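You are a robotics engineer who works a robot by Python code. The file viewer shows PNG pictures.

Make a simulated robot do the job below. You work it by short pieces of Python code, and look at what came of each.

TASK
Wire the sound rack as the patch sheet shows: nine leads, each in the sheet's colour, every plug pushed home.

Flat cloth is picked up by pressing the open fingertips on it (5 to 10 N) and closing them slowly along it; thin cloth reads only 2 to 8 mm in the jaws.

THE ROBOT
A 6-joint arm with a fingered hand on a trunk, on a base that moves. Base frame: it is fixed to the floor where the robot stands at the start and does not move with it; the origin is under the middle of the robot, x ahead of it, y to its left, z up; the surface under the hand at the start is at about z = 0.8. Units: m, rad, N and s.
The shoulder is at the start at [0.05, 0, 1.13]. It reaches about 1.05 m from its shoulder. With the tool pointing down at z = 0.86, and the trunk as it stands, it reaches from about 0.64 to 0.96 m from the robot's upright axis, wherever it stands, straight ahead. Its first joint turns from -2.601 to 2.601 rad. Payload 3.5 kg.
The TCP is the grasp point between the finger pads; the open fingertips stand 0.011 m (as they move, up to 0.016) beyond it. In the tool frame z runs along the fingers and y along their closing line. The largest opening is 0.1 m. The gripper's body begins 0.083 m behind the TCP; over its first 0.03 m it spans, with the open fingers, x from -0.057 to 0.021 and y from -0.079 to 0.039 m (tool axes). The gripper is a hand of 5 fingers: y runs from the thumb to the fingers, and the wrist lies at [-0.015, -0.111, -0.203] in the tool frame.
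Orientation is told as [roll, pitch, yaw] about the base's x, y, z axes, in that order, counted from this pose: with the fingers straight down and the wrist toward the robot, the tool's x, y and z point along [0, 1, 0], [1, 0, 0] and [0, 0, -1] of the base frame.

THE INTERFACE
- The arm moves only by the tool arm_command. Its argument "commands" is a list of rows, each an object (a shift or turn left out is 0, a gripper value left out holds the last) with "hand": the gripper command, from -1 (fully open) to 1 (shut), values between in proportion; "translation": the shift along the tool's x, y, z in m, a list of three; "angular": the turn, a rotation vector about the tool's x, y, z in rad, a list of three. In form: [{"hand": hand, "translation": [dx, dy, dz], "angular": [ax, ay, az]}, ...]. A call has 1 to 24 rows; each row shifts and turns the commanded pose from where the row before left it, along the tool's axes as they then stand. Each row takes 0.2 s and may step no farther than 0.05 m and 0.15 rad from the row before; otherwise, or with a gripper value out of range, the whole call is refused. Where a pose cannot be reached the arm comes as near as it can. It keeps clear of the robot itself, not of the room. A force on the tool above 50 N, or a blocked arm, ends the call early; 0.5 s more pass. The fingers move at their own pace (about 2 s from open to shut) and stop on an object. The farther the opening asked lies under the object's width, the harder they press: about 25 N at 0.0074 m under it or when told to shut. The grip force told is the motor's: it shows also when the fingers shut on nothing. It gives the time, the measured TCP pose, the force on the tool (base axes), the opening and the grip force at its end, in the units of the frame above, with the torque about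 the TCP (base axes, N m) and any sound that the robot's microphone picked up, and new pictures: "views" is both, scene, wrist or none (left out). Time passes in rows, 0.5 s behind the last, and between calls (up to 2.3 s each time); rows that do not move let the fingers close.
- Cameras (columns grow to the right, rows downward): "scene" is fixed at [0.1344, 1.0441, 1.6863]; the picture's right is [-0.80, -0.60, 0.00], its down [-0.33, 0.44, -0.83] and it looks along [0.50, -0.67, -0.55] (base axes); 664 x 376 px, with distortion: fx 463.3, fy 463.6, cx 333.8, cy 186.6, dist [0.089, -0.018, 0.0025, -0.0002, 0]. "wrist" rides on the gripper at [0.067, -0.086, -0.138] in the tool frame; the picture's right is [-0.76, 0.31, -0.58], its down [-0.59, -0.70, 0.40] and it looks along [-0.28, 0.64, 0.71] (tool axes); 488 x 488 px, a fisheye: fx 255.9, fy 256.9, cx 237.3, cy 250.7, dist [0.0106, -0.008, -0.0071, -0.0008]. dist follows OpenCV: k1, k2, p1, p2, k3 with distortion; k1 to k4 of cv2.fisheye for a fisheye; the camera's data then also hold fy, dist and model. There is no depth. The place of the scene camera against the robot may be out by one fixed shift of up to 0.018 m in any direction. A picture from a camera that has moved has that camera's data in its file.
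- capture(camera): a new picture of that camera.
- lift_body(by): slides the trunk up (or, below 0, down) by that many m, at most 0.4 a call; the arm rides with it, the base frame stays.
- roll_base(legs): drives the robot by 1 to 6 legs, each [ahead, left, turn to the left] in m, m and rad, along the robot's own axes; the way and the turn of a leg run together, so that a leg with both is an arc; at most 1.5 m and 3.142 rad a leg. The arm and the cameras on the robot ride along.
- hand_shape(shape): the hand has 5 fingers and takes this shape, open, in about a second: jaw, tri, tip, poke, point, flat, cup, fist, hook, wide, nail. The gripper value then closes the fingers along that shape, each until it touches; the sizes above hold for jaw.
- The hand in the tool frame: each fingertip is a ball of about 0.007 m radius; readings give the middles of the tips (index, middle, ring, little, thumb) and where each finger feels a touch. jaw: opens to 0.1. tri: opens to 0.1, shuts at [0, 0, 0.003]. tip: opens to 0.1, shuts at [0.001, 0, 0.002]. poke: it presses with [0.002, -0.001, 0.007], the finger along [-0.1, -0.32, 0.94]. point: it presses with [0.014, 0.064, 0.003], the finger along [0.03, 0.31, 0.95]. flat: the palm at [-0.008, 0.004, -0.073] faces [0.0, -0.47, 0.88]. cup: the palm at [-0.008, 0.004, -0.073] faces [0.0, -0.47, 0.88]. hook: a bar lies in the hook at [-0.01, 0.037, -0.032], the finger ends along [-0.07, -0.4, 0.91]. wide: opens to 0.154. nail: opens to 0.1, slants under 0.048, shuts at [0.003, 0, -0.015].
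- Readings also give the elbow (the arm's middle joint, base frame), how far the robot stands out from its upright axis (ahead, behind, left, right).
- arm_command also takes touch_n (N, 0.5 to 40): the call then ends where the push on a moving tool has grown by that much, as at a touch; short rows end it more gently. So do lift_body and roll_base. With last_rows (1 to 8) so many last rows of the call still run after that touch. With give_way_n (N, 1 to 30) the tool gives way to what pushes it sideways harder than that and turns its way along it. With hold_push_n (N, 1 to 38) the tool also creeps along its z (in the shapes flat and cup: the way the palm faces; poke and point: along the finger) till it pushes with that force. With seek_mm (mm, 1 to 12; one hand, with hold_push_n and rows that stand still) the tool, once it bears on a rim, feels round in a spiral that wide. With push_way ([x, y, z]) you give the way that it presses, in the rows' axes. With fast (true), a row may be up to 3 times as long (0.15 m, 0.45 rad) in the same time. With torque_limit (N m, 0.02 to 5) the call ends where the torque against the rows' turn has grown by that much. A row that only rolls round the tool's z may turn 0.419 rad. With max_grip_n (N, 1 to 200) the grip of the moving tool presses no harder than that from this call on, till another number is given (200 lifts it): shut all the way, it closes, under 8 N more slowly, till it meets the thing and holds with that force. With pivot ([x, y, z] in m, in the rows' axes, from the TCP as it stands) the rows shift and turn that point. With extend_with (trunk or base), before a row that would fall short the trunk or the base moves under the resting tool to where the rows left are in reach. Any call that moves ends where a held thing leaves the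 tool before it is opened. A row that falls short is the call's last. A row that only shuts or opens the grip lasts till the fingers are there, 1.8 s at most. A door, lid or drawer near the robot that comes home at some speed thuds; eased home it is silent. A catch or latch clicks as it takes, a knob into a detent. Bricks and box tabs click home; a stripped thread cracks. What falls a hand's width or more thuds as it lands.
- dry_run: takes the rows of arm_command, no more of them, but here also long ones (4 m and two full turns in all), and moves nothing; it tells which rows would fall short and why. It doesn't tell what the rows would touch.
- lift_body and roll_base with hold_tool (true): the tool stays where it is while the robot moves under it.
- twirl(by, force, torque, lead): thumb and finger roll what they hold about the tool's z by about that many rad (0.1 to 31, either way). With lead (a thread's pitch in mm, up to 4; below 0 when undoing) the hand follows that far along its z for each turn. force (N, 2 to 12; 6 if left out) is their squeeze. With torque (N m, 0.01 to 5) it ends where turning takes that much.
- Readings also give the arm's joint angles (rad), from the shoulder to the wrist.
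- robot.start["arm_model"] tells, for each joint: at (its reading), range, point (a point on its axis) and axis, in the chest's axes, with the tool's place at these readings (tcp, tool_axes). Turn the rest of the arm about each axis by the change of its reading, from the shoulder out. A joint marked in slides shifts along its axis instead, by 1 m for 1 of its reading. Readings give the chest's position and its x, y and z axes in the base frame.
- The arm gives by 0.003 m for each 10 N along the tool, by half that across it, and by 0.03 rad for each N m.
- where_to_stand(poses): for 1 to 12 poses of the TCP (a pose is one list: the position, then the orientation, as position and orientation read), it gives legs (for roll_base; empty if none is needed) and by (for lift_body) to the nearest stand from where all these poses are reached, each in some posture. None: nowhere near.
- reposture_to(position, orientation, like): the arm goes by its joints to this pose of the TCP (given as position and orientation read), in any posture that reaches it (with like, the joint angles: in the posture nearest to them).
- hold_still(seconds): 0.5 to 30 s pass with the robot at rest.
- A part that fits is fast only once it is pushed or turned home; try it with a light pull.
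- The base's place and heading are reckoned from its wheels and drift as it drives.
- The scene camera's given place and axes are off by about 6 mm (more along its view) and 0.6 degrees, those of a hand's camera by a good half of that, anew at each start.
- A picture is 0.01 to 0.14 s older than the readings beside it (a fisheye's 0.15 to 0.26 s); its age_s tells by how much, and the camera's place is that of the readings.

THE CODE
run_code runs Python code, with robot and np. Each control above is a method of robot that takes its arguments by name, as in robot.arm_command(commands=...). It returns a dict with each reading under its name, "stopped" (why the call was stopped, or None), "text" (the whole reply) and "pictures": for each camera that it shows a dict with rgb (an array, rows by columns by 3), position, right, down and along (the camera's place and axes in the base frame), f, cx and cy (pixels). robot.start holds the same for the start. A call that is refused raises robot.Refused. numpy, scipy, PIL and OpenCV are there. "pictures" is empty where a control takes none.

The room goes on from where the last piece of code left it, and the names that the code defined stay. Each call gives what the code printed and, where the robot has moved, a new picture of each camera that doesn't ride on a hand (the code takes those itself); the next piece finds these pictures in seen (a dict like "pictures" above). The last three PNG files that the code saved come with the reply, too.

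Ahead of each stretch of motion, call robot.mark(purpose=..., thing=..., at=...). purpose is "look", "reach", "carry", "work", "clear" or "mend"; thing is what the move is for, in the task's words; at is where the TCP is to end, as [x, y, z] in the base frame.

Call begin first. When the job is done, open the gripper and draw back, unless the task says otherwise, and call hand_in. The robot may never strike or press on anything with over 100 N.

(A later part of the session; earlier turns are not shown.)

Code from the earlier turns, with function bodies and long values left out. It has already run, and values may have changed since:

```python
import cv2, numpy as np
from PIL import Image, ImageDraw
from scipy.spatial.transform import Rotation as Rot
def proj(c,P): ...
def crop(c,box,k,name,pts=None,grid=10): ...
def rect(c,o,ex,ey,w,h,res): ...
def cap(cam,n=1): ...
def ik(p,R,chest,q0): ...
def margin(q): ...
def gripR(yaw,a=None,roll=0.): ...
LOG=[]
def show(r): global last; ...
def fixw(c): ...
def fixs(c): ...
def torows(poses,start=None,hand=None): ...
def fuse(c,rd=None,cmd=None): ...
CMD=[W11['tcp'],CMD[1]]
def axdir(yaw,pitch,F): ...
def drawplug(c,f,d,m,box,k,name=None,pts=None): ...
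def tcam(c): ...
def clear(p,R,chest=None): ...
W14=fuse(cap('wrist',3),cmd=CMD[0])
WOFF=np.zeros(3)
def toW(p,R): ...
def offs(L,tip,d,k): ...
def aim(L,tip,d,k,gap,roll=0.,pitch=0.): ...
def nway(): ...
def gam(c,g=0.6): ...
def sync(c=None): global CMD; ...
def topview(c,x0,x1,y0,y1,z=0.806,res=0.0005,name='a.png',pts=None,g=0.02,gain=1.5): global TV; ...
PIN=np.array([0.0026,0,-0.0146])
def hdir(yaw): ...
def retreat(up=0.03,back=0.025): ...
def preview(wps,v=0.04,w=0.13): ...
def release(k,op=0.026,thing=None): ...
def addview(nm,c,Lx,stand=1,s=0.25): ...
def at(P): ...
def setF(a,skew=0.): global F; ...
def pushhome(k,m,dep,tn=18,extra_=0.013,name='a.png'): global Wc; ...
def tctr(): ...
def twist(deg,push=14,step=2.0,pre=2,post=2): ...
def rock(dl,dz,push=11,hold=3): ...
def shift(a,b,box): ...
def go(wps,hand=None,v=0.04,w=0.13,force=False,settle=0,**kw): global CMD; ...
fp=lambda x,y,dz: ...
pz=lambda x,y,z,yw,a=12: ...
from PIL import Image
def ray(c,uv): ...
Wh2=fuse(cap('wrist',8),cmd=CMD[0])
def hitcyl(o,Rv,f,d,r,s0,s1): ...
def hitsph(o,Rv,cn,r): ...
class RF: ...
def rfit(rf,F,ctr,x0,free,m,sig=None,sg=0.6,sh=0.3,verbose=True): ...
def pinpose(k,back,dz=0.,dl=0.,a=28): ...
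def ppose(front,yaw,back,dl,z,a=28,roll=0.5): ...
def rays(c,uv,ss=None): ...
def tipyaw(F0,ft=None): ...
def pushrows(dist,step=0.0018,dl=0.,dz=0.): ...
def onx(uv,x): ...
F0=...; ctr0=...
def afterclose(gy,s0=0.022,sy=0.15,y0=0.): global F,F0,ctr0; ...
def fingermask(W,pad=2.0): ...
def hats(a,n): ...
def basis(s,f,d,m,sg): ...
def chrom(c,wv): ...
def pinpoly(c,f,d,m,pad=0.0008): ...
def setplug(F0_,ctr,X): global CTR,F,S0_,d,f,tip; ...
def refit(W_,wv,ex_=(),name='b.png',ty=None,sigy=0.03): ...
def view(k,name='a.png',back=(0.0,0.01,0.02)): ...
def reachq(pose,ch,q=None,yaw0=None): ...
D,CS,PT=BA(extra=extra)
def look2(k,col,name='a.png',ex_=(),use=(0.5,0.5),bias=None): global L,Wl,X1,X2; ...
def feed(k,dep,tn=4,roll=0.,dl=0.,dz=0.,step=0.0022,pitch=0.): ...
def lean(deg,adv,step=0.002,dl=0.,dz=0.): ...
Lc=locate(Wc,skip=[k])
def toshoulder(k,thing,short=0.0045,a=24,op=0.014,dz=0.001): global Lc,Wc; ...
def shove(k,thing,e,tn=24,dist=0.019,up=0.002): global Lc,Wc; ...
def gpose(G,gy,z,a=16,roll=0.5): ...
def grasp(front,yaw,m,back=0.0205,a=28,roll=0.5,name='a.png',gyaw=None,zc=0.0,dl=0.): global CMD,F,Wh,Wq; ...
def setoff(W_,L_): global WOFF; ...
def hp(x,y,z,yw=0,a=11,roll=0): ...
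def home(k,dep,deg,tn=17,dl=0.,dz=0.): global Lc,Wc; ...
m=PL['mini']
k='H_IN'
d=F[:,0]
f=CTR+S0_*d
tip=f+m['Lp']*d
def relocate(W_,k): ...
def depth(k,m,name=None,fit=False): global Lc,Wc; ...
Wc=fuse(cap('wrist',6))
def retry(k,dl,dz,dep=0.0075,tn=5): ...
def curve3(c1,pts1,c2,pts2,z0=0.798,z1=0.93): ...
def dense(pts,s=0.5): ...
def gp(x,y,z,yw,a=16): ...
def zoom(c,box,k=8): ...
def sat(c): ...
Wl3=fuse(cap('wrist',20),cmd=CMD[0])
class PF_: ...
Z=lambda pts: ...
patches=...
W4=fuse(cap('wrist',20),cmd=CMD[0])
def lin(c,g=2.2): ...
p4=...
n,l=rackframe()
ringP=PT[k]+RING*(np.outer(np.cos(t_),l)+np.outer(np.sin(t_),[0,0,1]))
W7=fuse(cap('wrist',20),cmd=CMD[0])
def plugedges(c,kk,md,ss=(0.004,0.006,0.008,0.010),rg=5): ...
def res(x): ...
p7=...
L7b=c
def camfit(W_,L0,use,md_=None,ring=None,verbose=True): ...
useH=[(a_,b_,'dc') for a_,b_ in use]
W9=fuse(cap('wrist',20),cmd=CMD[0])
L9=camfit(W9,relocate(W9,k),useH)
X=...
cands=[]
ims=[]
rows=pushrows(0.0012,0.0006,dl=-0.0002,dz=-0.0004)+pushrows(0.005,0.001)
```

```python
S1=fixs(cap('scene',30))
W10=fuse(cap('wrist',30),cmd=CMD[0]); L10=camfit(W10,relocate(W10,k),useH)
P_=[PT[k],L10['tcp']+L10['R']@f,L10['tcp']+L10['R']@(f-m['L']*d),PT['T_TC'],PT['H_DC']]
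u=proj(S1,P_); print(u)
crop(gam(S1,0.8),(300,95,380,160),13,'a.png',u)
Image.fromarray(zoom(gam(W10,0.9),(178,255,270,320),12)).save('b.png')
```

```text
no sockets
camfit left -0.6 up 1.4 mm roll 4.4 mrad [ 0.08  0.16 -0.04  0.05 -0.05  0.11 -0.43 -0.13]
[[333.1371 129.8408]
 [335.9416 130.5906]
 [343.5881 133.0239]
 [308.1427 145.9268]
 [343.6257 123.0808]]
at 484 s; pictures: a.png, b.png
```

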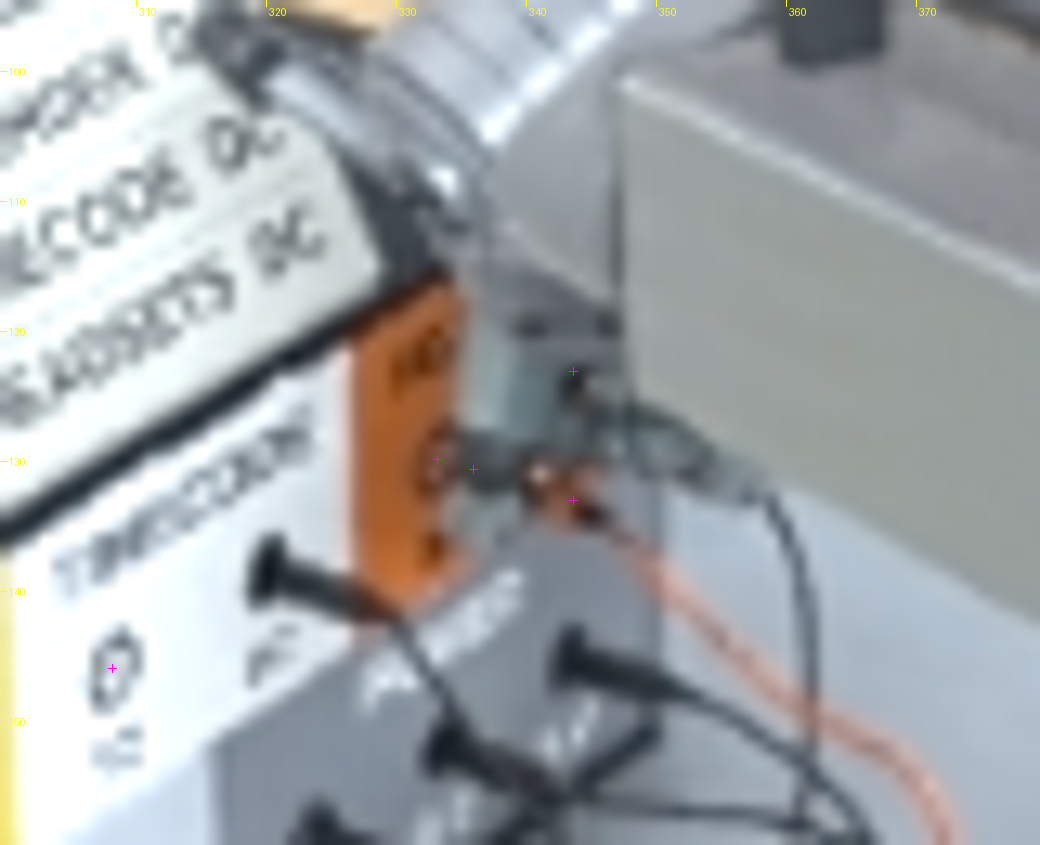

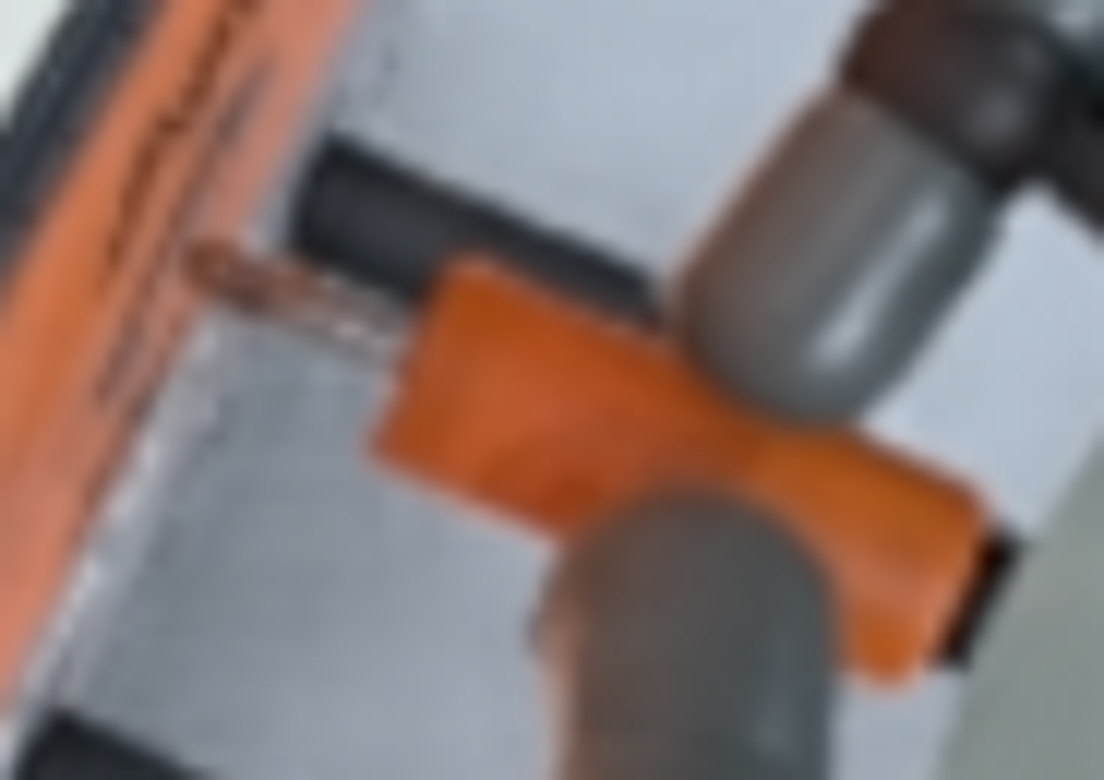

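```python
Z2=lambda pts:[(178+x/12-0.5,255+y/12-0.5) for x,y in pts]
p10=[Z2([(400,285),(425,220),(635,310),(625,365),(490,315),(455,335)]),
 Z2([(345,400),(420,410),(425,445),(550,505),(515,570),(325,480)]),
 Z2([(890,405),(1020,470),(1020,520),(995,522),(950,535),(865,470)]),
 Z2([(955,535),(1000,550),(1003,570),(965,650),(935,650),(900,625)]),
 Z2([(850,650),(920,665),(935,700),(895,725),(850,710)])]
for g_ in (1.0,2.2):
    tc=tcam(lin(W10,g_)) if g_>1 else tcam(W10)
    st_=(0.0,-0.02); dd=axdir(st_[0],st_[1],F0); pf=PF_(tc,m,ctr0+0.0175*dd+F0@[0,0,-0.003],dd,p10); print(g_,end=' ')
    X,U_=rfit(pf,F0,ctr0,[0.0175,-0.0003,-0.003,*st_],[0,1,2,3,4,7],m,sig={1:0.0005,2:0.001},sg=0.8,sh=0.3)
    offs(L10,U_[0]+m['Lp']*U_[1],U_[1],k)
pf.showfit(*U_,'b.png',6)
setplug(F0,ctr0,X); L=L10; Wl=W10
drawplug(gam(L10,0.8),L10['tcp']+L10['R']@f,L10['R']@d,m,(175,250,275,320),11,'a.png',proj(L10,np.r_[ringP,[PT[k]]]))
a1=aim(L,tip,d,k,0.002,pitch=np.radians(14)); preview([a1]); print(a1[0]-CMD[0], last['fingertips'])
```

```text
1.0 s 17.3 left -1.6 up -3.9 yaw 1.0±0.4 pitch 2.2±0.7 r 6.10 L 31.50 sg 0.78 sh 0.30 Lp 14.00 rp 1.75 rms 2.51
pin vs H_IN: gap -0.2 left 0.0 up 0.7 mm; axis yaw 0.8 pitch 2.0 deg
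2.2 s 17.5 left -1.4 up -3.6 yaw -0.1±0.6 pitch -0.4±1.0 r 6.10 L 31.50 sg 0.81 sh 0.30 Lp 14.00 rp 1.75 rms 2.38
pin vs H_IN: gap -0.4 left -0.4 up -0.4 mm; axis yaw -0.3 pitch -0.6 deg
rows 3 margins [2.1045 0.7313 0.0636 0.2642 1.1255 1.328 ] jump 0.13 q [ 0.4611  1.3945  0.      0.2432  2.5944  0.6793 -1.5621] {'wrist': 0.118, 'base': 0.083, 'cam': 0.059, 'fore': 0.169, 'palm': 0.046, 'kn': 0.064}
[ 0.001   0.0002 -0.0069] [[0.004, 0.009, -0.016], [-0.0074, -0.0158, -0.0492], [-0.0232, -0.019, -0.0552], [-0.0317, -0.0174, -0.0628], [0.003, -0.0117, -0.0143]]
at 484 s; pictures: b.png, a.png
```

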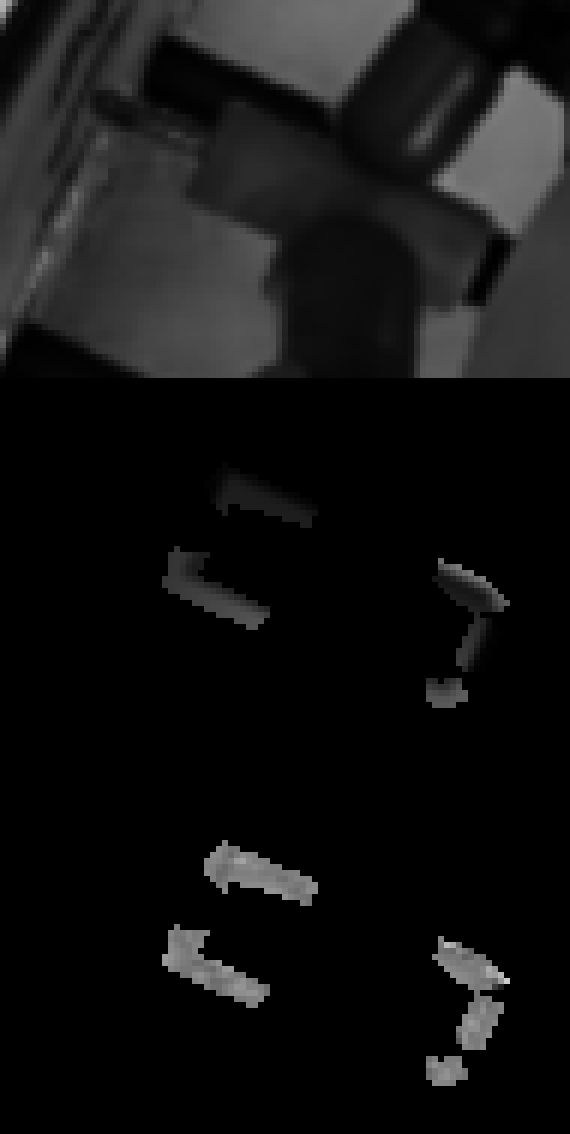

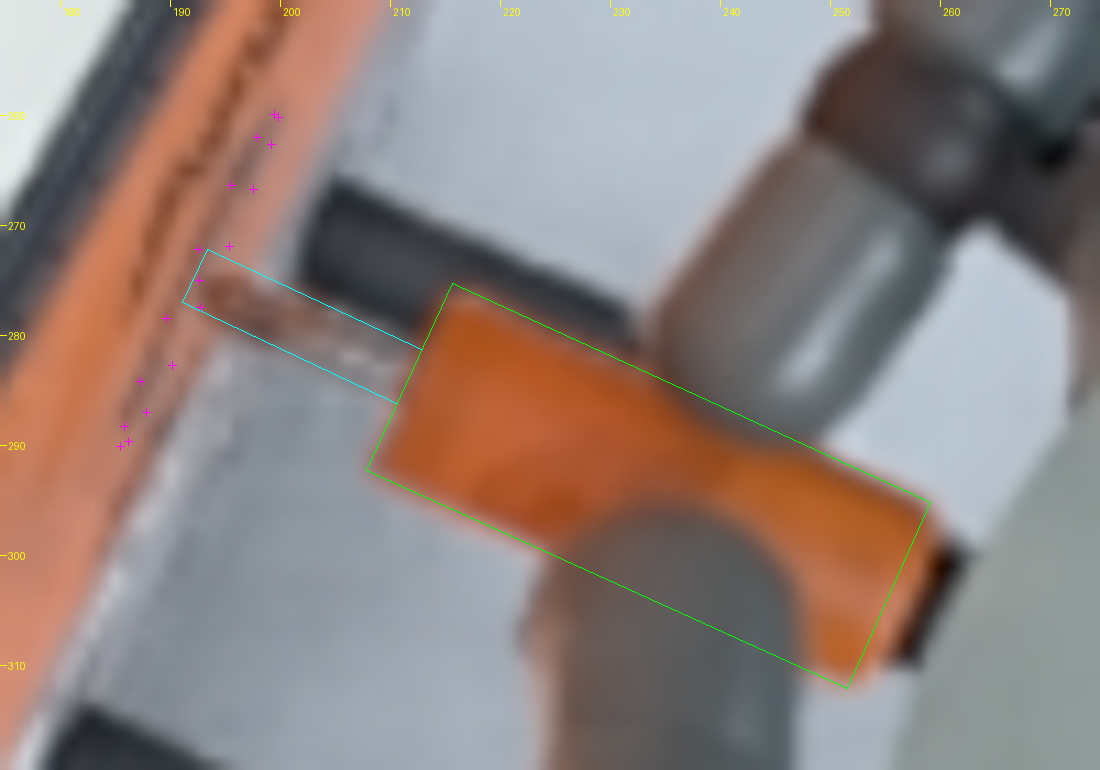

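```python
for nm,W_,pp,L_,s_,u_ in (('before',Wl3,patches,None,0.020,0),('W4',W4,p4,None,0.0195,-0.001),('W7',W7,p7,L7b,0.019,-0.002),('W9',W9,[np.array(x)+[0.6,0.2] for x in p7],L9,0.0188,-0.0025),('W10',W10,p10,L10,0.0175,-0.0035)):
    for g_ in (1.0,2.2):
        tc=tcam(lin(W_,g_)) if g_>1 else tcam(W_)
        st_=(0.0,0.0) if nm not in('before','W4') else (-0.05,0.0); dd=axdir(st_[0],st_[1],F0); pf=PF_(tc,m,ctr0+s_*dd+F0@[0,0,u_],dd,pp); print(nm,g_,end=' ')
        X,U_=rfit(pf,F0,ctr0,[s_,-0.0005,u_,*st_],[0,1,2,3,4,7],m,sig={1:0.005,2:0.005},sg=0.8,sh=0.3)
        if L_ is not None: print('      ',end=''); offs(L_,U_[0]+m['Lp']*U_[1],U_[1],k)
```

```text
before 1.0 s 20.0 left -0.6 up -1.1 yaw -3.1±0.9 pitch 2.3±1.4 r 6.10 L 31.50 sg 0.80 sh 0.30 Lp 14.00 rp 1.75 rms 2.96
before 2.2 s 19.6 left -0.9 up -1.7 yaw -5.0±0.7 pitch -1.8±1.1 r 6.10 L 31.50 sg 0.76 sh 0.30 Lp 14.00 rp 1.75 rms 2.91
W4 1.0 s 19.4 left -1.0 up -2.7 yaw -0.6±0.5 pitch 3.1±0.7 r 6.10 L 31.50 sg 0.77 sh 0.30 Lp 14.00 rp 1.75 rms 2.59
W4 2.2 s 19.5 left -0.5 up -1.9 yaw -2.1±0.5 pitch -0.1±0.8 r 6.10 L 31.50 sg 0.75 sh 0.30 Lp 14.00 rp 1.75 rms 2.08
W7 1.0 s 18.8 left -1.5 up -3.6 yaw 1.0±0.6 pitch 1.7±0.9 r 6.10 L 31.50 sg 0.83 sh 0.30 Lp 14.00 rp 1.75 rms 2.69
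      pin vs H_IN: gap 0.8 left -1.9 up -0.6 mm; axis yaw 0.7 pitch 1.5 deg
W7 2.2 s 19.0 left -1.0 up -2.8 yaw 0.5±0.7 pitch 0.1±1.1 r 6.10 L 31.50 sg 0.78 sh 0.30 Lp 14.00 rp 1.75 rms 2.05
      pin vs H_IN: gap 0.6 left -1.6 up -0.7 mm; axis yaw 0.2 pitch -0.1 deg
W9 1.0 s 18.6 left -1.5 up -3.4 yaw 2.0±1.0 pitch 2.1±1.5 r 6.10 L 31.50 sg 0.83 sh 0.30 Lp 14.00 rp 1.75 rms 3.07
      pin vs H_IN: gap 0.9 left 0.4 up 1.1 mm; axis yaw 1.8 pitch 1.9 deg
W9 2.2 s 18.6 left -1.0 up -2.8 yaw -0.8±1.0 pitch -3.2±1.6 r 6.10 L 31.50 sg 0.81 sh 0.30 Lp 14.00 rp 1.75 rms 2.68
      pin vs H_IN: gap 0.9 left -0.7 up -1.4 mm; axis yaw -1.0 pitch -3.5 deg
W10 1.0 s 17.0 left -3.0 up -6.1 yaw 4.6±0.5 pitch 7.9±0.8 r 6.10 L 31.50 sg 0.76 sh 0.30 Lp 14.00 rp 1.75 rms 2.33
      pin vs H_IN: gap 0.5 left 0.6 up 1.6 mm; axis yaw 4.3 pitch 7.7 deg
W10 2.2 s 17.2 left -2.5 up -5.4 yaw 1.9±0.6 pitch 2.7±0.9 r 6.10 L 31.50 sg 0.78 sh 0.30 Lp 14.00 rp 1.75 rms 2.08
      pin vs H_IN: gap -0.0 left -0.4 up -0.5 mm; axis yaw 1.7 pitch 2.5 deg
at 484 s; pictures: none, as the robot has not moved
```

```python
ray=np.array([0.525,0.851]); acr=np.array([0.851,-0.525])
def lat(a_,c_): v=a_*ray+c_*acr; return v[0]*l+np.array([0,0,v[1]])
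def slide(a_,c_,N,still=0,push=2.0,tail=1):
    R=CMD[1]; v=R.T@lat(a_,c_)/max(N,1); way=R.T@Rot.from_euler('z',-WOFF[2]).apply(n)
    show(robot.arm_command(commands=[{}]*still+[{'translation':[float(x) for x in v]}]*N+[{}]*tail,hold_push_n=push,push_way=[float(x) for x in way])); sync()
def pindepth(W_):
    pass
robot.mark(purpose='work',thing='second plug of the orange lead: feel for the hole of HEADSETS IN',at=[float(x) for x in CMD[0]+0.005*n])
p,R=CMD
go([(p-0.0018*n,R),(p-0.0016*n+lat(0.003,-0.0002),R)],v=0.002)
slide(-0.0015,0,3,still=3,tail=2)
W11=fuse(cap('wrist',12),cmd=CMD[0]); L11=camfit(W11,relocate(W11,k),useH); offs(L11,tip,d,k)
drawplug(gam(L11,0.8),L11['tcp']+L11['R']@f,L11['R']@d,m,(175,250,275,320),11,'a.png',proj(L11,np.r_[ringP,[PT[k]]]))
```

```text
t 485.4 stop: None | p [0.976, -0.1131, 0.9292] o [0.325, 0.001, -1.547] F [0.2, -0.4, -1.1] T [0.02, 0.01, -0.03] open 0.0045 grip 4.4 
   q [0.424, 1.452, 0.0, 0.272, 2.588, 0.949, -1.707] chest [0.1656, 0.311, 1.2076]
   >> touch: [[0.0028, 0.0063, -0.013], -, -, -, [0.0039, -0.0051, -0.0095]]
   >> joints allow a turn about the tool's z of: [0.524, -0.524]
t 487.2 stop: None | p [0.9803, -0.1156, 0.928] o [0.325, 0.001, -1.547] F [-1.6, 0.1, 1.1] T [0.02, -0.05, -0.02] open 0.0046 grip 4.9 
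   q [0.422, 1.45, 0.0, 0.278, 2.587, 0.948, -1.703] chest [0.1655, 0.3109, 1.2076]
   >> mean force: [-0.76, -0.43, -0.2]
   >> touch: [[0.0052, 0.006, -0.0115], -, -, -, [0.0002, -0.005, -0.009]]
   >> joints allow a turn about the tool's z of: [0.524, -0.524]
no sockets
camfit left 1.5 up 0.8 mm roll 5.9 mrad [ 0.1   0.16 -0.02  0.05 -0.09  0.07 -0.37 -0.13]
pin vs H_IN: gap -1.9 left -0.2 up 1.2 mm; axis yaw -0.4 pitch -0.6 deg
at 487 s; pictures: scene, a.png
```

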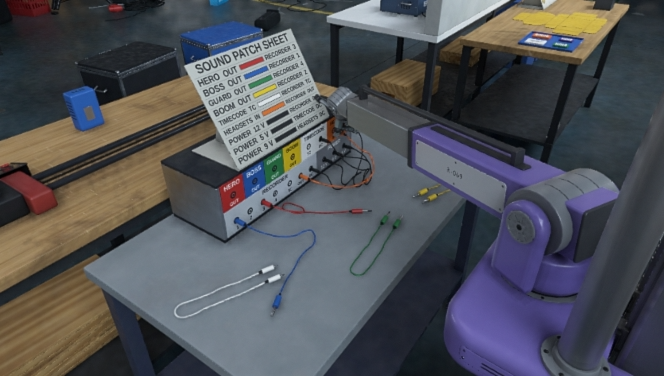

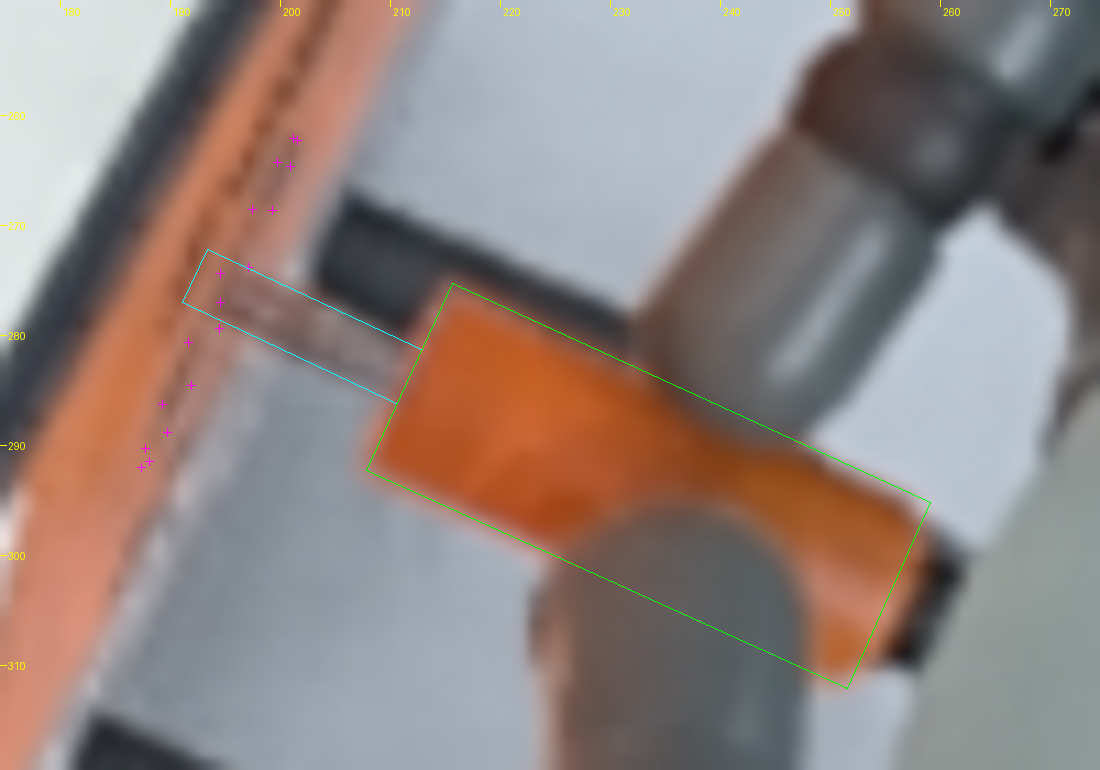

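```python
robot.mark(purpose='work',thing='second plug of the orange lead into HEADSETS IN',at=[float(x) for x in CMD[0]+0.008*n])
L=L11; Wl=W11
slide(0,0,0,still=6,push=4.0,tail=0)
W12=fuse(cap('wrist',6),cmd=CMD[0]); L12=relocate(W12,k); offs(L12,tip,d,k)
drawplug(gam(L12,0.8),L12['tcp']+L12['R']@f,L12['R']@d,m,(175,250,275,320),11,'a.png',proj(L12,np.r_[ringP,[PT[k]]]))
```

```text
t 489.0 stop: None | p [0.9806, -0.1139, 0.9289] o [0.325, 0.001, -1.547] F [-1.2, 0.2, -0.3] T [0.01, -0.07, -0.01] open 0.0044 grip 4.4 
   q [0.422, 1.45, 0.0, 0.278, 2.588, 0.949, -1.703] chest [0.1654, 0.311, 1.2076]
   >> mean force: [-1.7, -0.2, -0.17]
   >> touch: [[0.0025, 0.0064, -0.0111], -, -, -, [0.0001, -0.0051, -0.0085]]
   >> joints allow a turn about the tool's z of: [0.524, -0.524]
no sockets
pin vs H_IN: gap -4.0 left 0.1 up 2.5 mm; axis yaw -0.4 pitch -0.6 deg
at 489 s; pictures: scene, a.png
```

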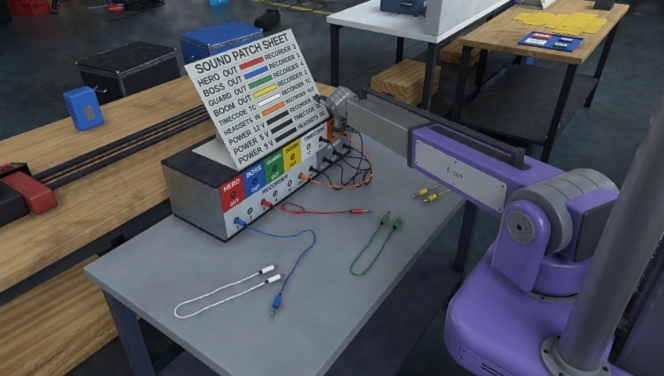

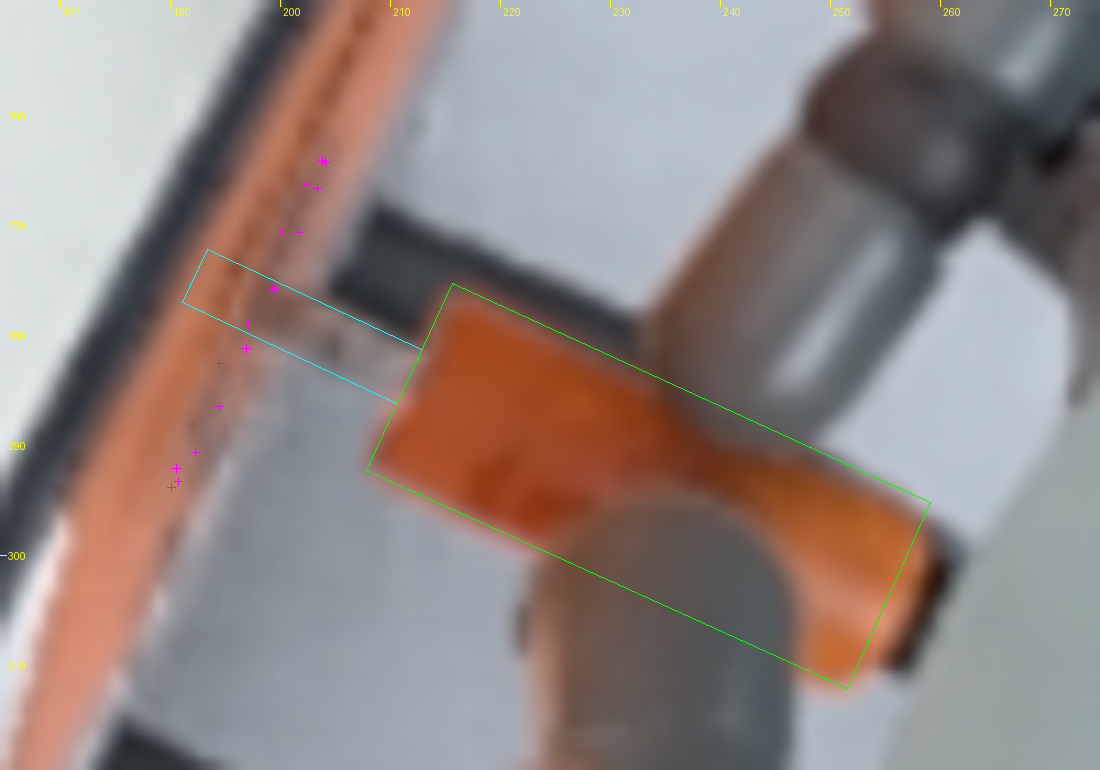

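```python
ps=lean(5,0.0075,step=0.0015,dz=-0.0006)
ps+=[(ps[-1][0]+n*0.0015*i,ps[-1][1]) for i in range(1,5)]
r=show(robot.arm_command(commands=torows(ps,hand=1.0),touch_n=6,max_grip_n=18)); sync()
W12=fuse(cap('wrist',6),cmd=CMD[0]); L12=relocate(W12,k); offs(L12,tip,d,k)
drawplug(gam(L12,0.8),L12['tcp']+L12['R']@f,L12['R']@d,m,(175,250,275,320),11,'a.png',proj(L12,np.r_[ringP,[PT[k]]]))
```

```text
t 490.7 stop: stopped in row 6: the force on the tool changed by as much as was asked; the commanded pose now lies on the row's line, as far along as the tool got | p [0.9865, -0.114, 0.9302] o [0.404, 0.002, -1.55] F [0.1, 1.1, 2.5] T [-0.01, 0.0, 0.05] open 0.0036 grip 18.1 
   q [0.426, 1.442, 0.0, 0.271, 2.595, 0.878, -1.656] chest [0.1655, 0.3112, 1.2077]
   >> touch: [[0.0011, 0.0053, -0.0096], -, -, -, [0.0007, -0.0051, -0.0077]]
   >> joints allow a turn about the tool's z of: [0.698, -0.524]
   >> stopped in row 6: the force on the tool changed by as much as was asked; the commanded pose now lies on the row's line, as far along as the tool got
no sockets
pin vs H_IN: gap -8.4 left 0.4 up 5.6 mm; axis yaw -0.6 pitch 3.9 deg
at 491 s; pictures: scene, a.png
```

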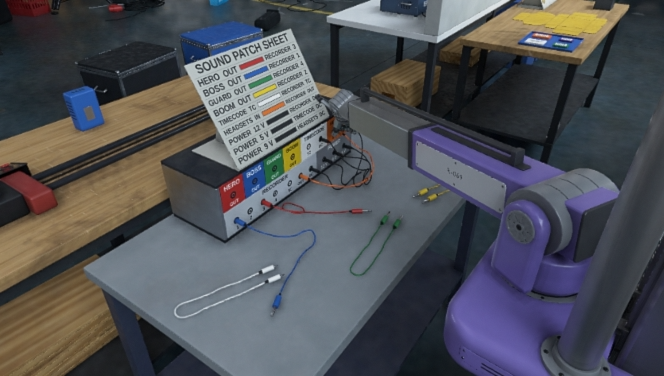

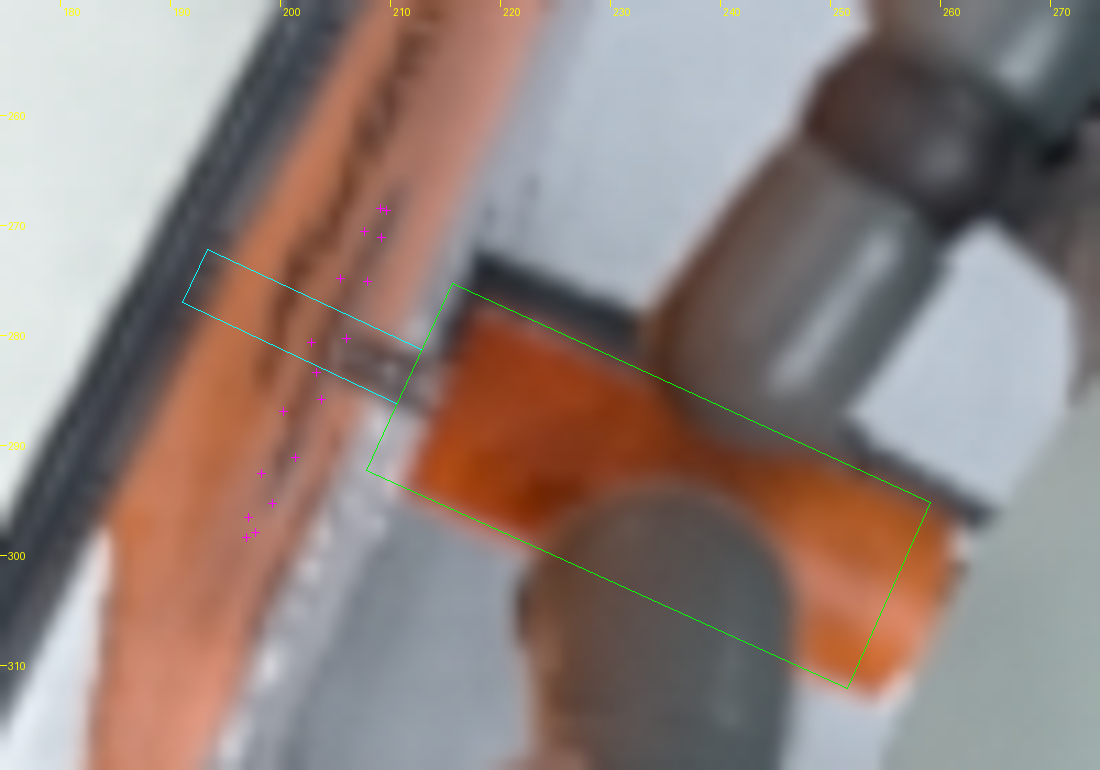

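```python
r=show(robot.arm_command(commands=pushrows(0.0045,0.0015,dz=0.0005),touch_n=6)); sync()
W12=fuse(cap('wrist',6),cmd=CMD[0]); L12=relocate(W12,k); offs(L12,tip,d,k)
drawplug(gam(L12,0.8),L12['tcp']+L12['R']@f,L12['R']@d,m,(175,250,275,320),11,'b.png',proj(L12,[PT[k]-n*x for x in (0,0.002,0.004,0.006)]))
```

```text
t 492.1 stop: stopped in row 3: the force on the tool changed by as much as was asked; the commanded pose now lies on the row's line, as far along as the tool got | p [0.9893, -0.1143, 0.9306] o [0.411, -0.006, -1.548] F [-2.0, 0.3, -0.2] T [-0.01, -0.02, 0.01] open 0.0038 grip 17.9 
   q [0.424, 1.44, 0.0, 0.272, 2.587, 0.873, -1.649] chest [0.1653, 0.3111, 1.2076]
   >> touch: [[-0.0001, 0.0071, -0.0097], -, -, -, [0.0002, -0.0044, -0.0086]]
   >> joints allow a turn about the tool's z of: [0.698, -0.524]
   >> stopped in row 3: the force on the tool changed by as much as was asked; the commanded pose now lies on the row's line, as far along as the tool got
no sockets
pin vs H_IN: gap -10.3 left 0.5 up 6.4 mm; axis yaw -0.5 pitch 4.3 deg
at 492 s; pictures: scene, b.png
```

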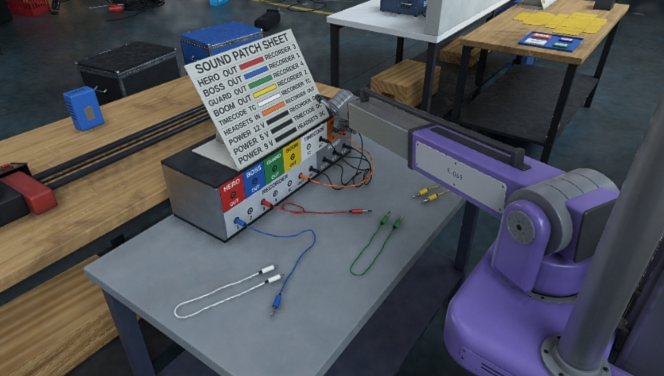

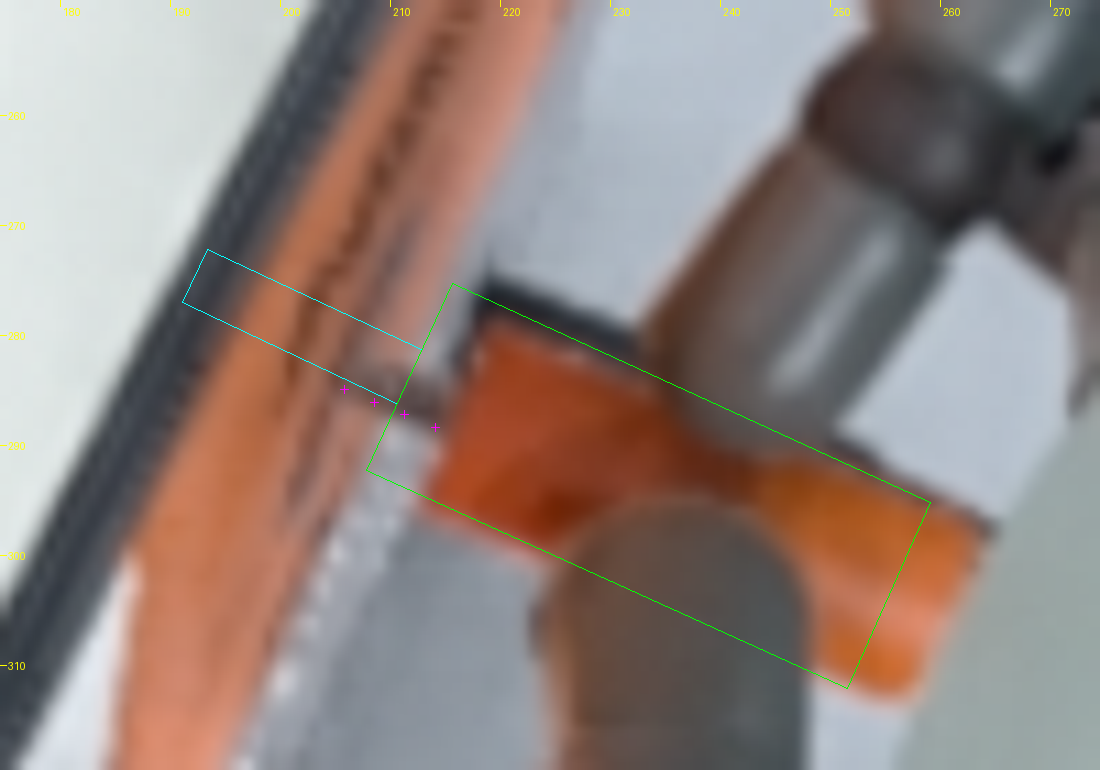

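```python
e=toshoulder(k,'second plug of the orange lead',short=0.0063,a=24)
Lc=camfit(Wc,Lc,[('T_DC',0,'dc'),('T_DC',1,'dc'),('H_DC',0,'dc'),('H_DC',1,'dc'),('Pb',0,'dc'),('Pb',1,'dc'),('P12',1,'dc')])
e=Lc['tcp']+Lc['R']@PIN-PT[k]; print('pinch: back %.1f left %.1f up %.1f'%(-e@n*1e3,e@l*1e3,e[2]*1e3))
```

```text
t 493.8 stop: None | p [0.9879, -0.1147, 0.9291] o [0.409, -0.005, -1.551] F [0.4, 0.0, 0.0] T [0.0, 0.04, 0.02] open 0.0143 grip 0.1 
   q [0.426, 1.438, 0.0, 0.272, 2.585, 0.873, -1.649] chest [0.1656, 0.311, 1.2076]
   >> joints allow a turn about the tool's z of: [0.698, -0.524]
t 495.2 stop: None | p [0.9666, -0.1143, 0.9245] o [0.421, 0.006, -1.54] F [-0.7, 0.4, 0.7] T [-0.01, 0.03, -0.01] open 0.0133 grip 0.1 
   q [0.443, 1.429, 0.0, 0.251, 2.611, 0.845, -1.67] chest [0.1655, 0.311, 1.2076]
   >> mean force: [0.12, -0.15, -0.02]
   >> joints allow a turn about the tool's z of: [0.873, -0.524]
no sockets
pinch: back 44.4 left -0.3 up 0.5
camfit left -0.1 up 0.9 mm roll 1.5 mrad [-0.11 -0.04  0.04  0.09  0.13  0.05 -0.06]
pinch: back 44.4 left -0.2 up 1.3
at 495 s; pictures: scene, a.png
```

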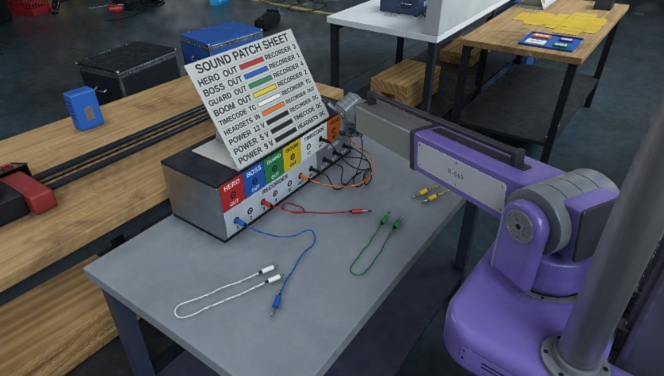

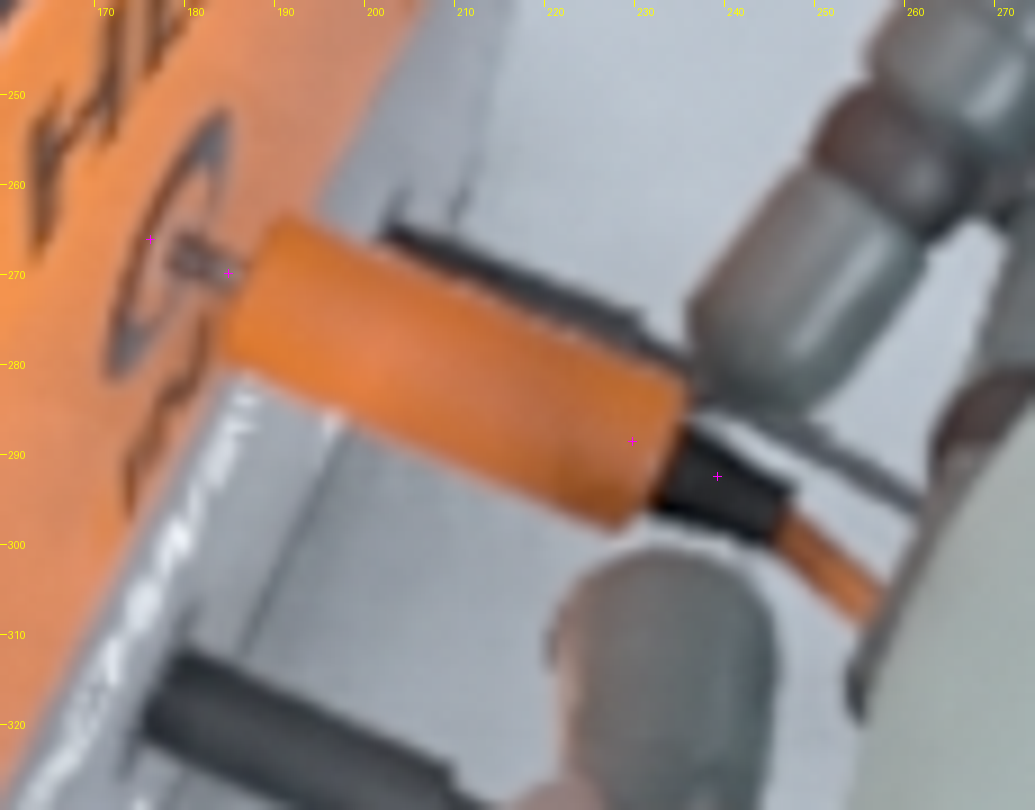

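```python
ok=shove(k,'second plug of the orange lead',e,tn=24,dist=0.019,up=0.0012); print(ok)
```

```text
t 499.0 stop: stopped in row 12: the force on the tool changed by as much as was asked; the commanded pose now lies on the row's line, as far along as the tool got | p [0.9754, -0.1156, 0.9263] o [0.424, 0.009, -1.556] F [-8.6, -1.0, 0.0] T [0.04, -0.12, -0.07] open 0.0003 grip 19.6 
   q [0.438, 1.431, 0.0, 0.26, 2.604, 0.853, -1.649] chest [0.1642, 0.3091, 1.2087]
   >> touch: [[0.0061, 0.004, -0.0129], -, -, -, [0.0035, -0.0049, -0.0134]]
   >> joints allow a turn about the tool's z of: [0.698, -0.524]
   >> heard: snap
   >> stopped in row 12: the force on the tool changed by as much as was asked; the commanded pose now lies on the row's line, as far along as the tool got
no sockets
True
at 499 s; pictures: scene, a.png
```

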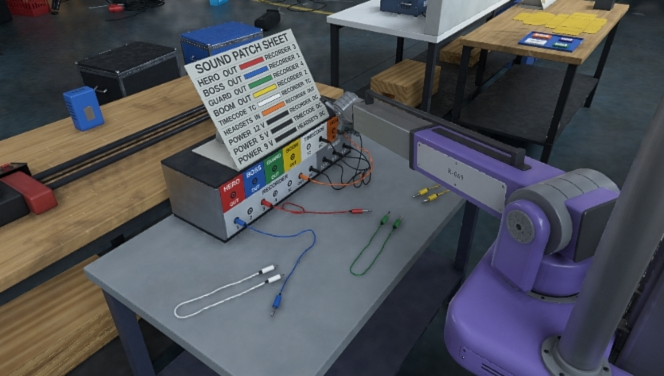

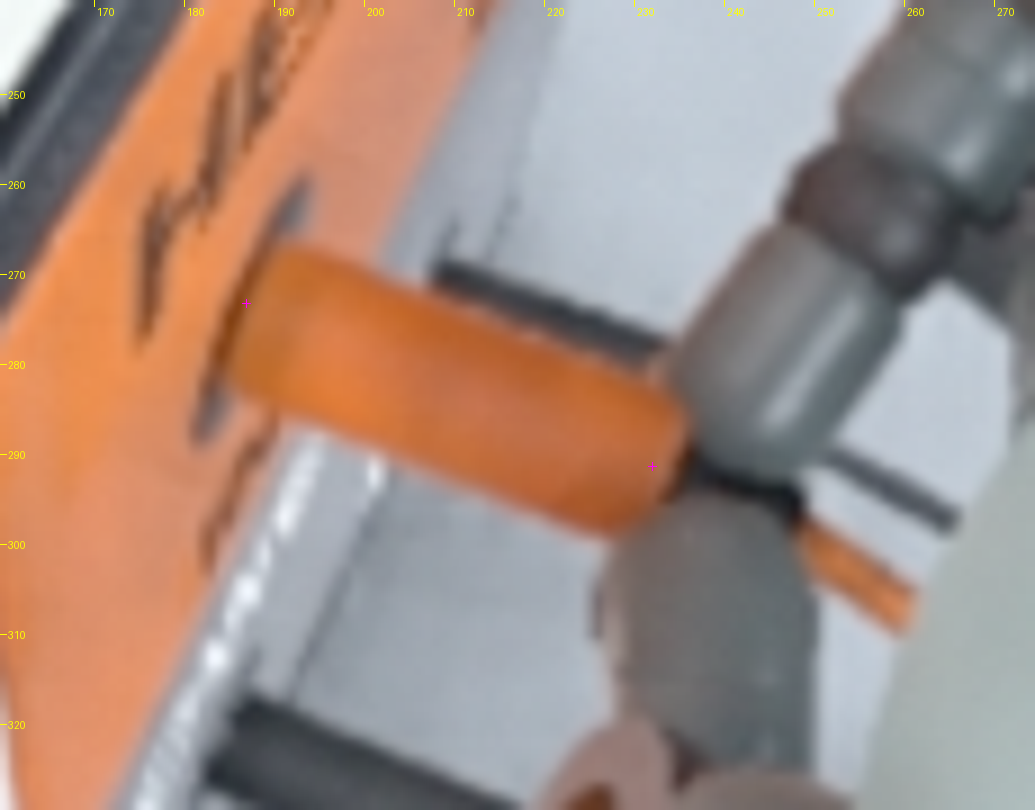

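```python
release(k,op=0.022,thing='orange lead')
wps=[retreat(0.022,0.012),gp(0.90,-0.07,0.99,-15,24),gp(0.84,0.10,0.93,-50,26)]
preview(wps)
S1=fixs(cap('scene',10))
topview(S1,0.55,1.02,-0.1,0.8,res=0.0008,name='a.png',g=0.04)
```

```text
t 500.5 stop: None | p [0.9756, -0.1132, 0.9254] o [0.422, 0.007, -1.544] F [0.2, 0.2, 0.0] T [-0.02, 0.0, 0.02] open 0.0229 grip 0.0 
   q [0.436, 1.431, 0.0, 0.26, 2.608, 0.85, -1.662] chest [0.1654, 0.3095, 1.2075]
   >> joints allow a turn about the tool's z of: [0.698, -0.524]
rows 9 margins [2.1166 0.7306 0.0821 0.2458 0.3969 1.3243] jump 0.16 q [ 0.1049  1.3938  0.      0.181   2.3989  1.6102 -0.5928] {'wrist': 0.113, 'base': 0.114, 'cam': 0.086, 'fore': 0.173, 'palm': 0.077, 'kn': 0.099}
at 501 s; pictures: scene, a.png
```

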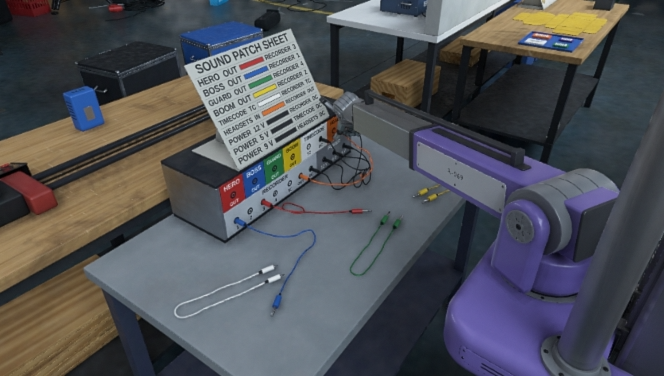

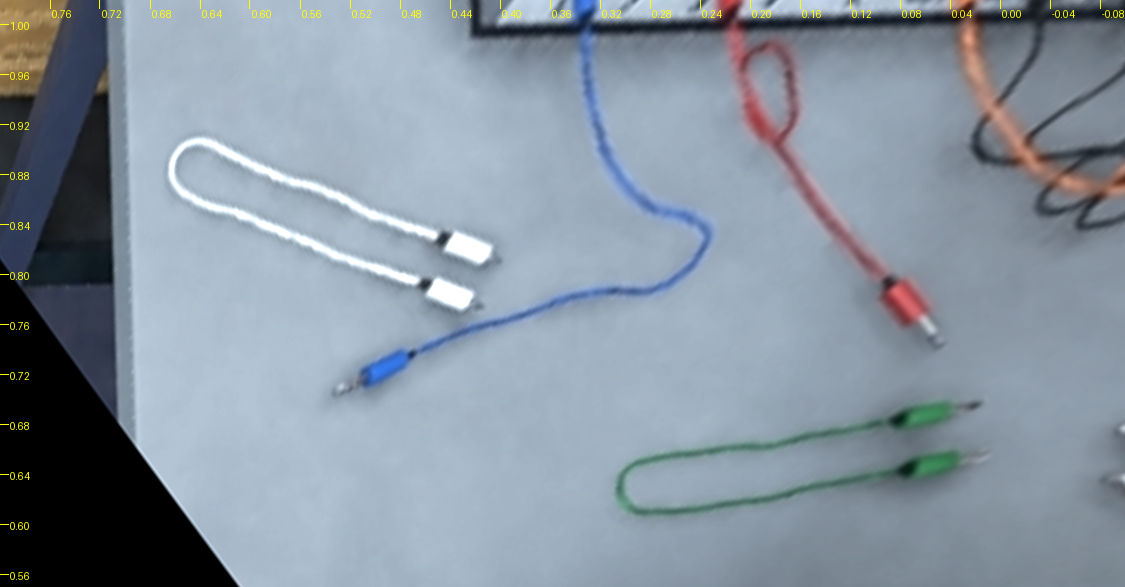

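```python
ch0=np.array(last['chest position']); q0=np.array(last['joint angles'])
w1=np.array([0.817,0.407,0.8064]); w2=np.array([0.779,0.425,0.8064]); wy=np.radians(-110)
def mg(pose,ch,qq=np.array([0,1.3,0,0.2,2.7,1.7,0.0])):
    q=ik(pose[0],pose[1],ch,qq); return margin(q),q
for by in (0.45,0.5,0.55,0.6,0.65):
    ch=ch0+[-0.03*(by-ch0[1]),by-ch0[1],0]; out=[]
    for w_ in (w1,w2):
        for a_ in (20,24,28):
            best=None
            for gy_ in np.arange(-80,-116,-1):
                mm,q=mg(gpose(w_-0.021*hdir(wy),np.radians(gy_),0.808,a=a_),ch)
                if mm[3]>0.01 and mm[2]>0: best=gy_
            out.append(best)
    print(by,out,[ (kk,mg(pinpose(kk,0.02,a=26),ch,np.array([0,1.3,0,0.2,2.6,0.9,-1.6]))[0].round(2)) for kk in ('R_TC','T_TC')])
print(last['stands out'] if 'stands out' in last else [l_ for l_ in last['text'].split('\n') if 'stands' in l_ or 'robot x' in l_ or 'trunk' in l_])
```

```text
0.45 [np.int64(-85), np.int64(-90), np.int64(-95), np.int64(-83), np.int64(-88), np.int64(-92)] [('R_TC', array([2.26, 0.64, 0.08, 0.41, 1.21, 1.62])), ('T_TC', array([2.13, 0.76, 0.06, 0.27, 1.18, 1.37]))]
0.5 [np.int64(-90), np.int64(-95), np.int64(-99), np.int64(-88), np.int64(-93), np.int64(-97)] [('R_TC', array([2.19, 0.64, 0.06, 0.37, 1.25, 1.54])), ('T_TC', array([2.07, 0.77, 0.04, 0.22, 1.21, 1.3 ]))]
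0.55 [np.int64(-94), np.int64(-99), np.int64(-104), np.int64(-93), np.int64(-98), np.int64(-102)] [('R_TC', array([2.13, 0.65, 0.04, 0.33, 1.28, 1.46])), ('T_TC', array([2.01, 0.77, 0.01, 0.18, 1.23, 1.23]))]
0.6 [np.int64(-99), np.int64(-104), np.int64(-109), np.int64(-98), np.int64(-103), np.int64(-107)] [('R_TC', array([2.07, 0.66, 0.02, 0.29, 1.3 , 1.38])), ('T_TC', array([ 1.96,  0.78, -0.02,  0.14,  1.25,  1.16]))]
0.65 [np.int64(-103), np.int64(-108), np.int64(-108), np.int64(-102), np.int64(-107), np.int64(-112)] [('R_TC', array([ 2.02,  0.67, -0.  ,  0.24,  1.32,  1.31])), ('T_TC', array([ 1.92,  0.78, -0.05,  0.1 ,  1.26,  1.09]))]
[0.828, 0.328, 0.31, 0.478]
at 501 s; pictures: none, as the robot has not moved
```

```python
by=0.54; dy=by-ch0[1]; chN=ch0+[-0.03*dy,dy,0]
gy=np.radians(-96); aW=24
Gw=w1-0.021*hdir(wy)
Pg=gpose(Gw,gy,0.8081,a=aW,roll=0); Ppre=(Pg[0]-0.04*Pg[1][:,2],Pg[1])
Pride=(Ppre[0]-(chN-ch0)+[-0.01,0,0.05],gripR(np.radians(-92),np.radians(aW),0))
wps=[retreat(0.022,0.012),gp(0.90,-0.07,0.99,-15,24),Pride]
preview(wps); print(Pride[0])
for t in np.linspace(0,1,4): print({k_:round(float(v),3) for k_,v in clear(*toW(Pride[0]+t*(chN-ch0),Pride[1]),chest=ch0+t*(chN-ch0)).items()})
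print({k_:round(float(v),3) for k_,v in clear(*toW(*Pg),chest=chN).items()}, mg(Pg,chN), mg(Ppre,chN))
print([l_ for l_ in last['text'].split('\n') if l_.startswith(('robot x','trunk','chest'))])
```

```text
rows 15 margins [ 2.1166  0.705   0.0739  0.081  -0.0287  1.3245] jump 0.15 q [0.019  1.3682 0.     0.2577 2.7813 2.0359 0.1075] {'wrist': 0.031, 'base': 0.054, 'cam': 0.073, 'fore': 0.091, 'palm': 0.076, 'kn': 0.098}
[0.8226 0.2035 0.8802]
{'wrist': 0.031, 'base': 0.054, 'cam': 0.076, 'fore': 0.091, 'palm': 0.109, 'kn': 0.174}
{'wrist': 0.042, 'base': 0.056, 'cam': 0.076, 'fore': 0.098, 'palm': 0.109, 'kn': 0.174}
{'wrist': 0.049, 'base': 0.058, 'cam': 0.079, 'fore': 0.102, 'palm': 0.11, 'kn': 0.174}
{'wrist': 0.096, 'base': 0.095, 'cam': 0.083, 'fore': 0.134, 'palm': 0.128, 'kn': 0.191}
{'wrist': 0.05, 'base': 0.068, 'cam': 0.061, 'fore': 0.088, 'palm': 0.11, 'kn': 0.174} (array([2.5136, 0.5994, 0.037 , 0.0394, 0.0583, 2.8169]), array([0.0521, 1.2626, 0.    , 0.2946, 2.8229, 1.9489, 0.1851])) (array([2.5355, 0.6453, 0.0462, 0.0307, 0.0081, 2.8105]), array([0.0301, 1.3086, 0.    , 0.2854, 2.8316, 1.9991, 0.1915]))
['trunk travel left (down, up): [-0.703, 0.007]', 'robot x, y, heading: [0.166, 0.3092, -0.009]', 'chest position: [0.1654, 0.3095, 1.2075]', 'chest axes: [[1.0, -0.0092, -0.001], [0.0092, 1.0, 0.0001], [0.001, -0.0001, 1.0]]']
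at 501 s; pictures: none, as the robot has not moved
```

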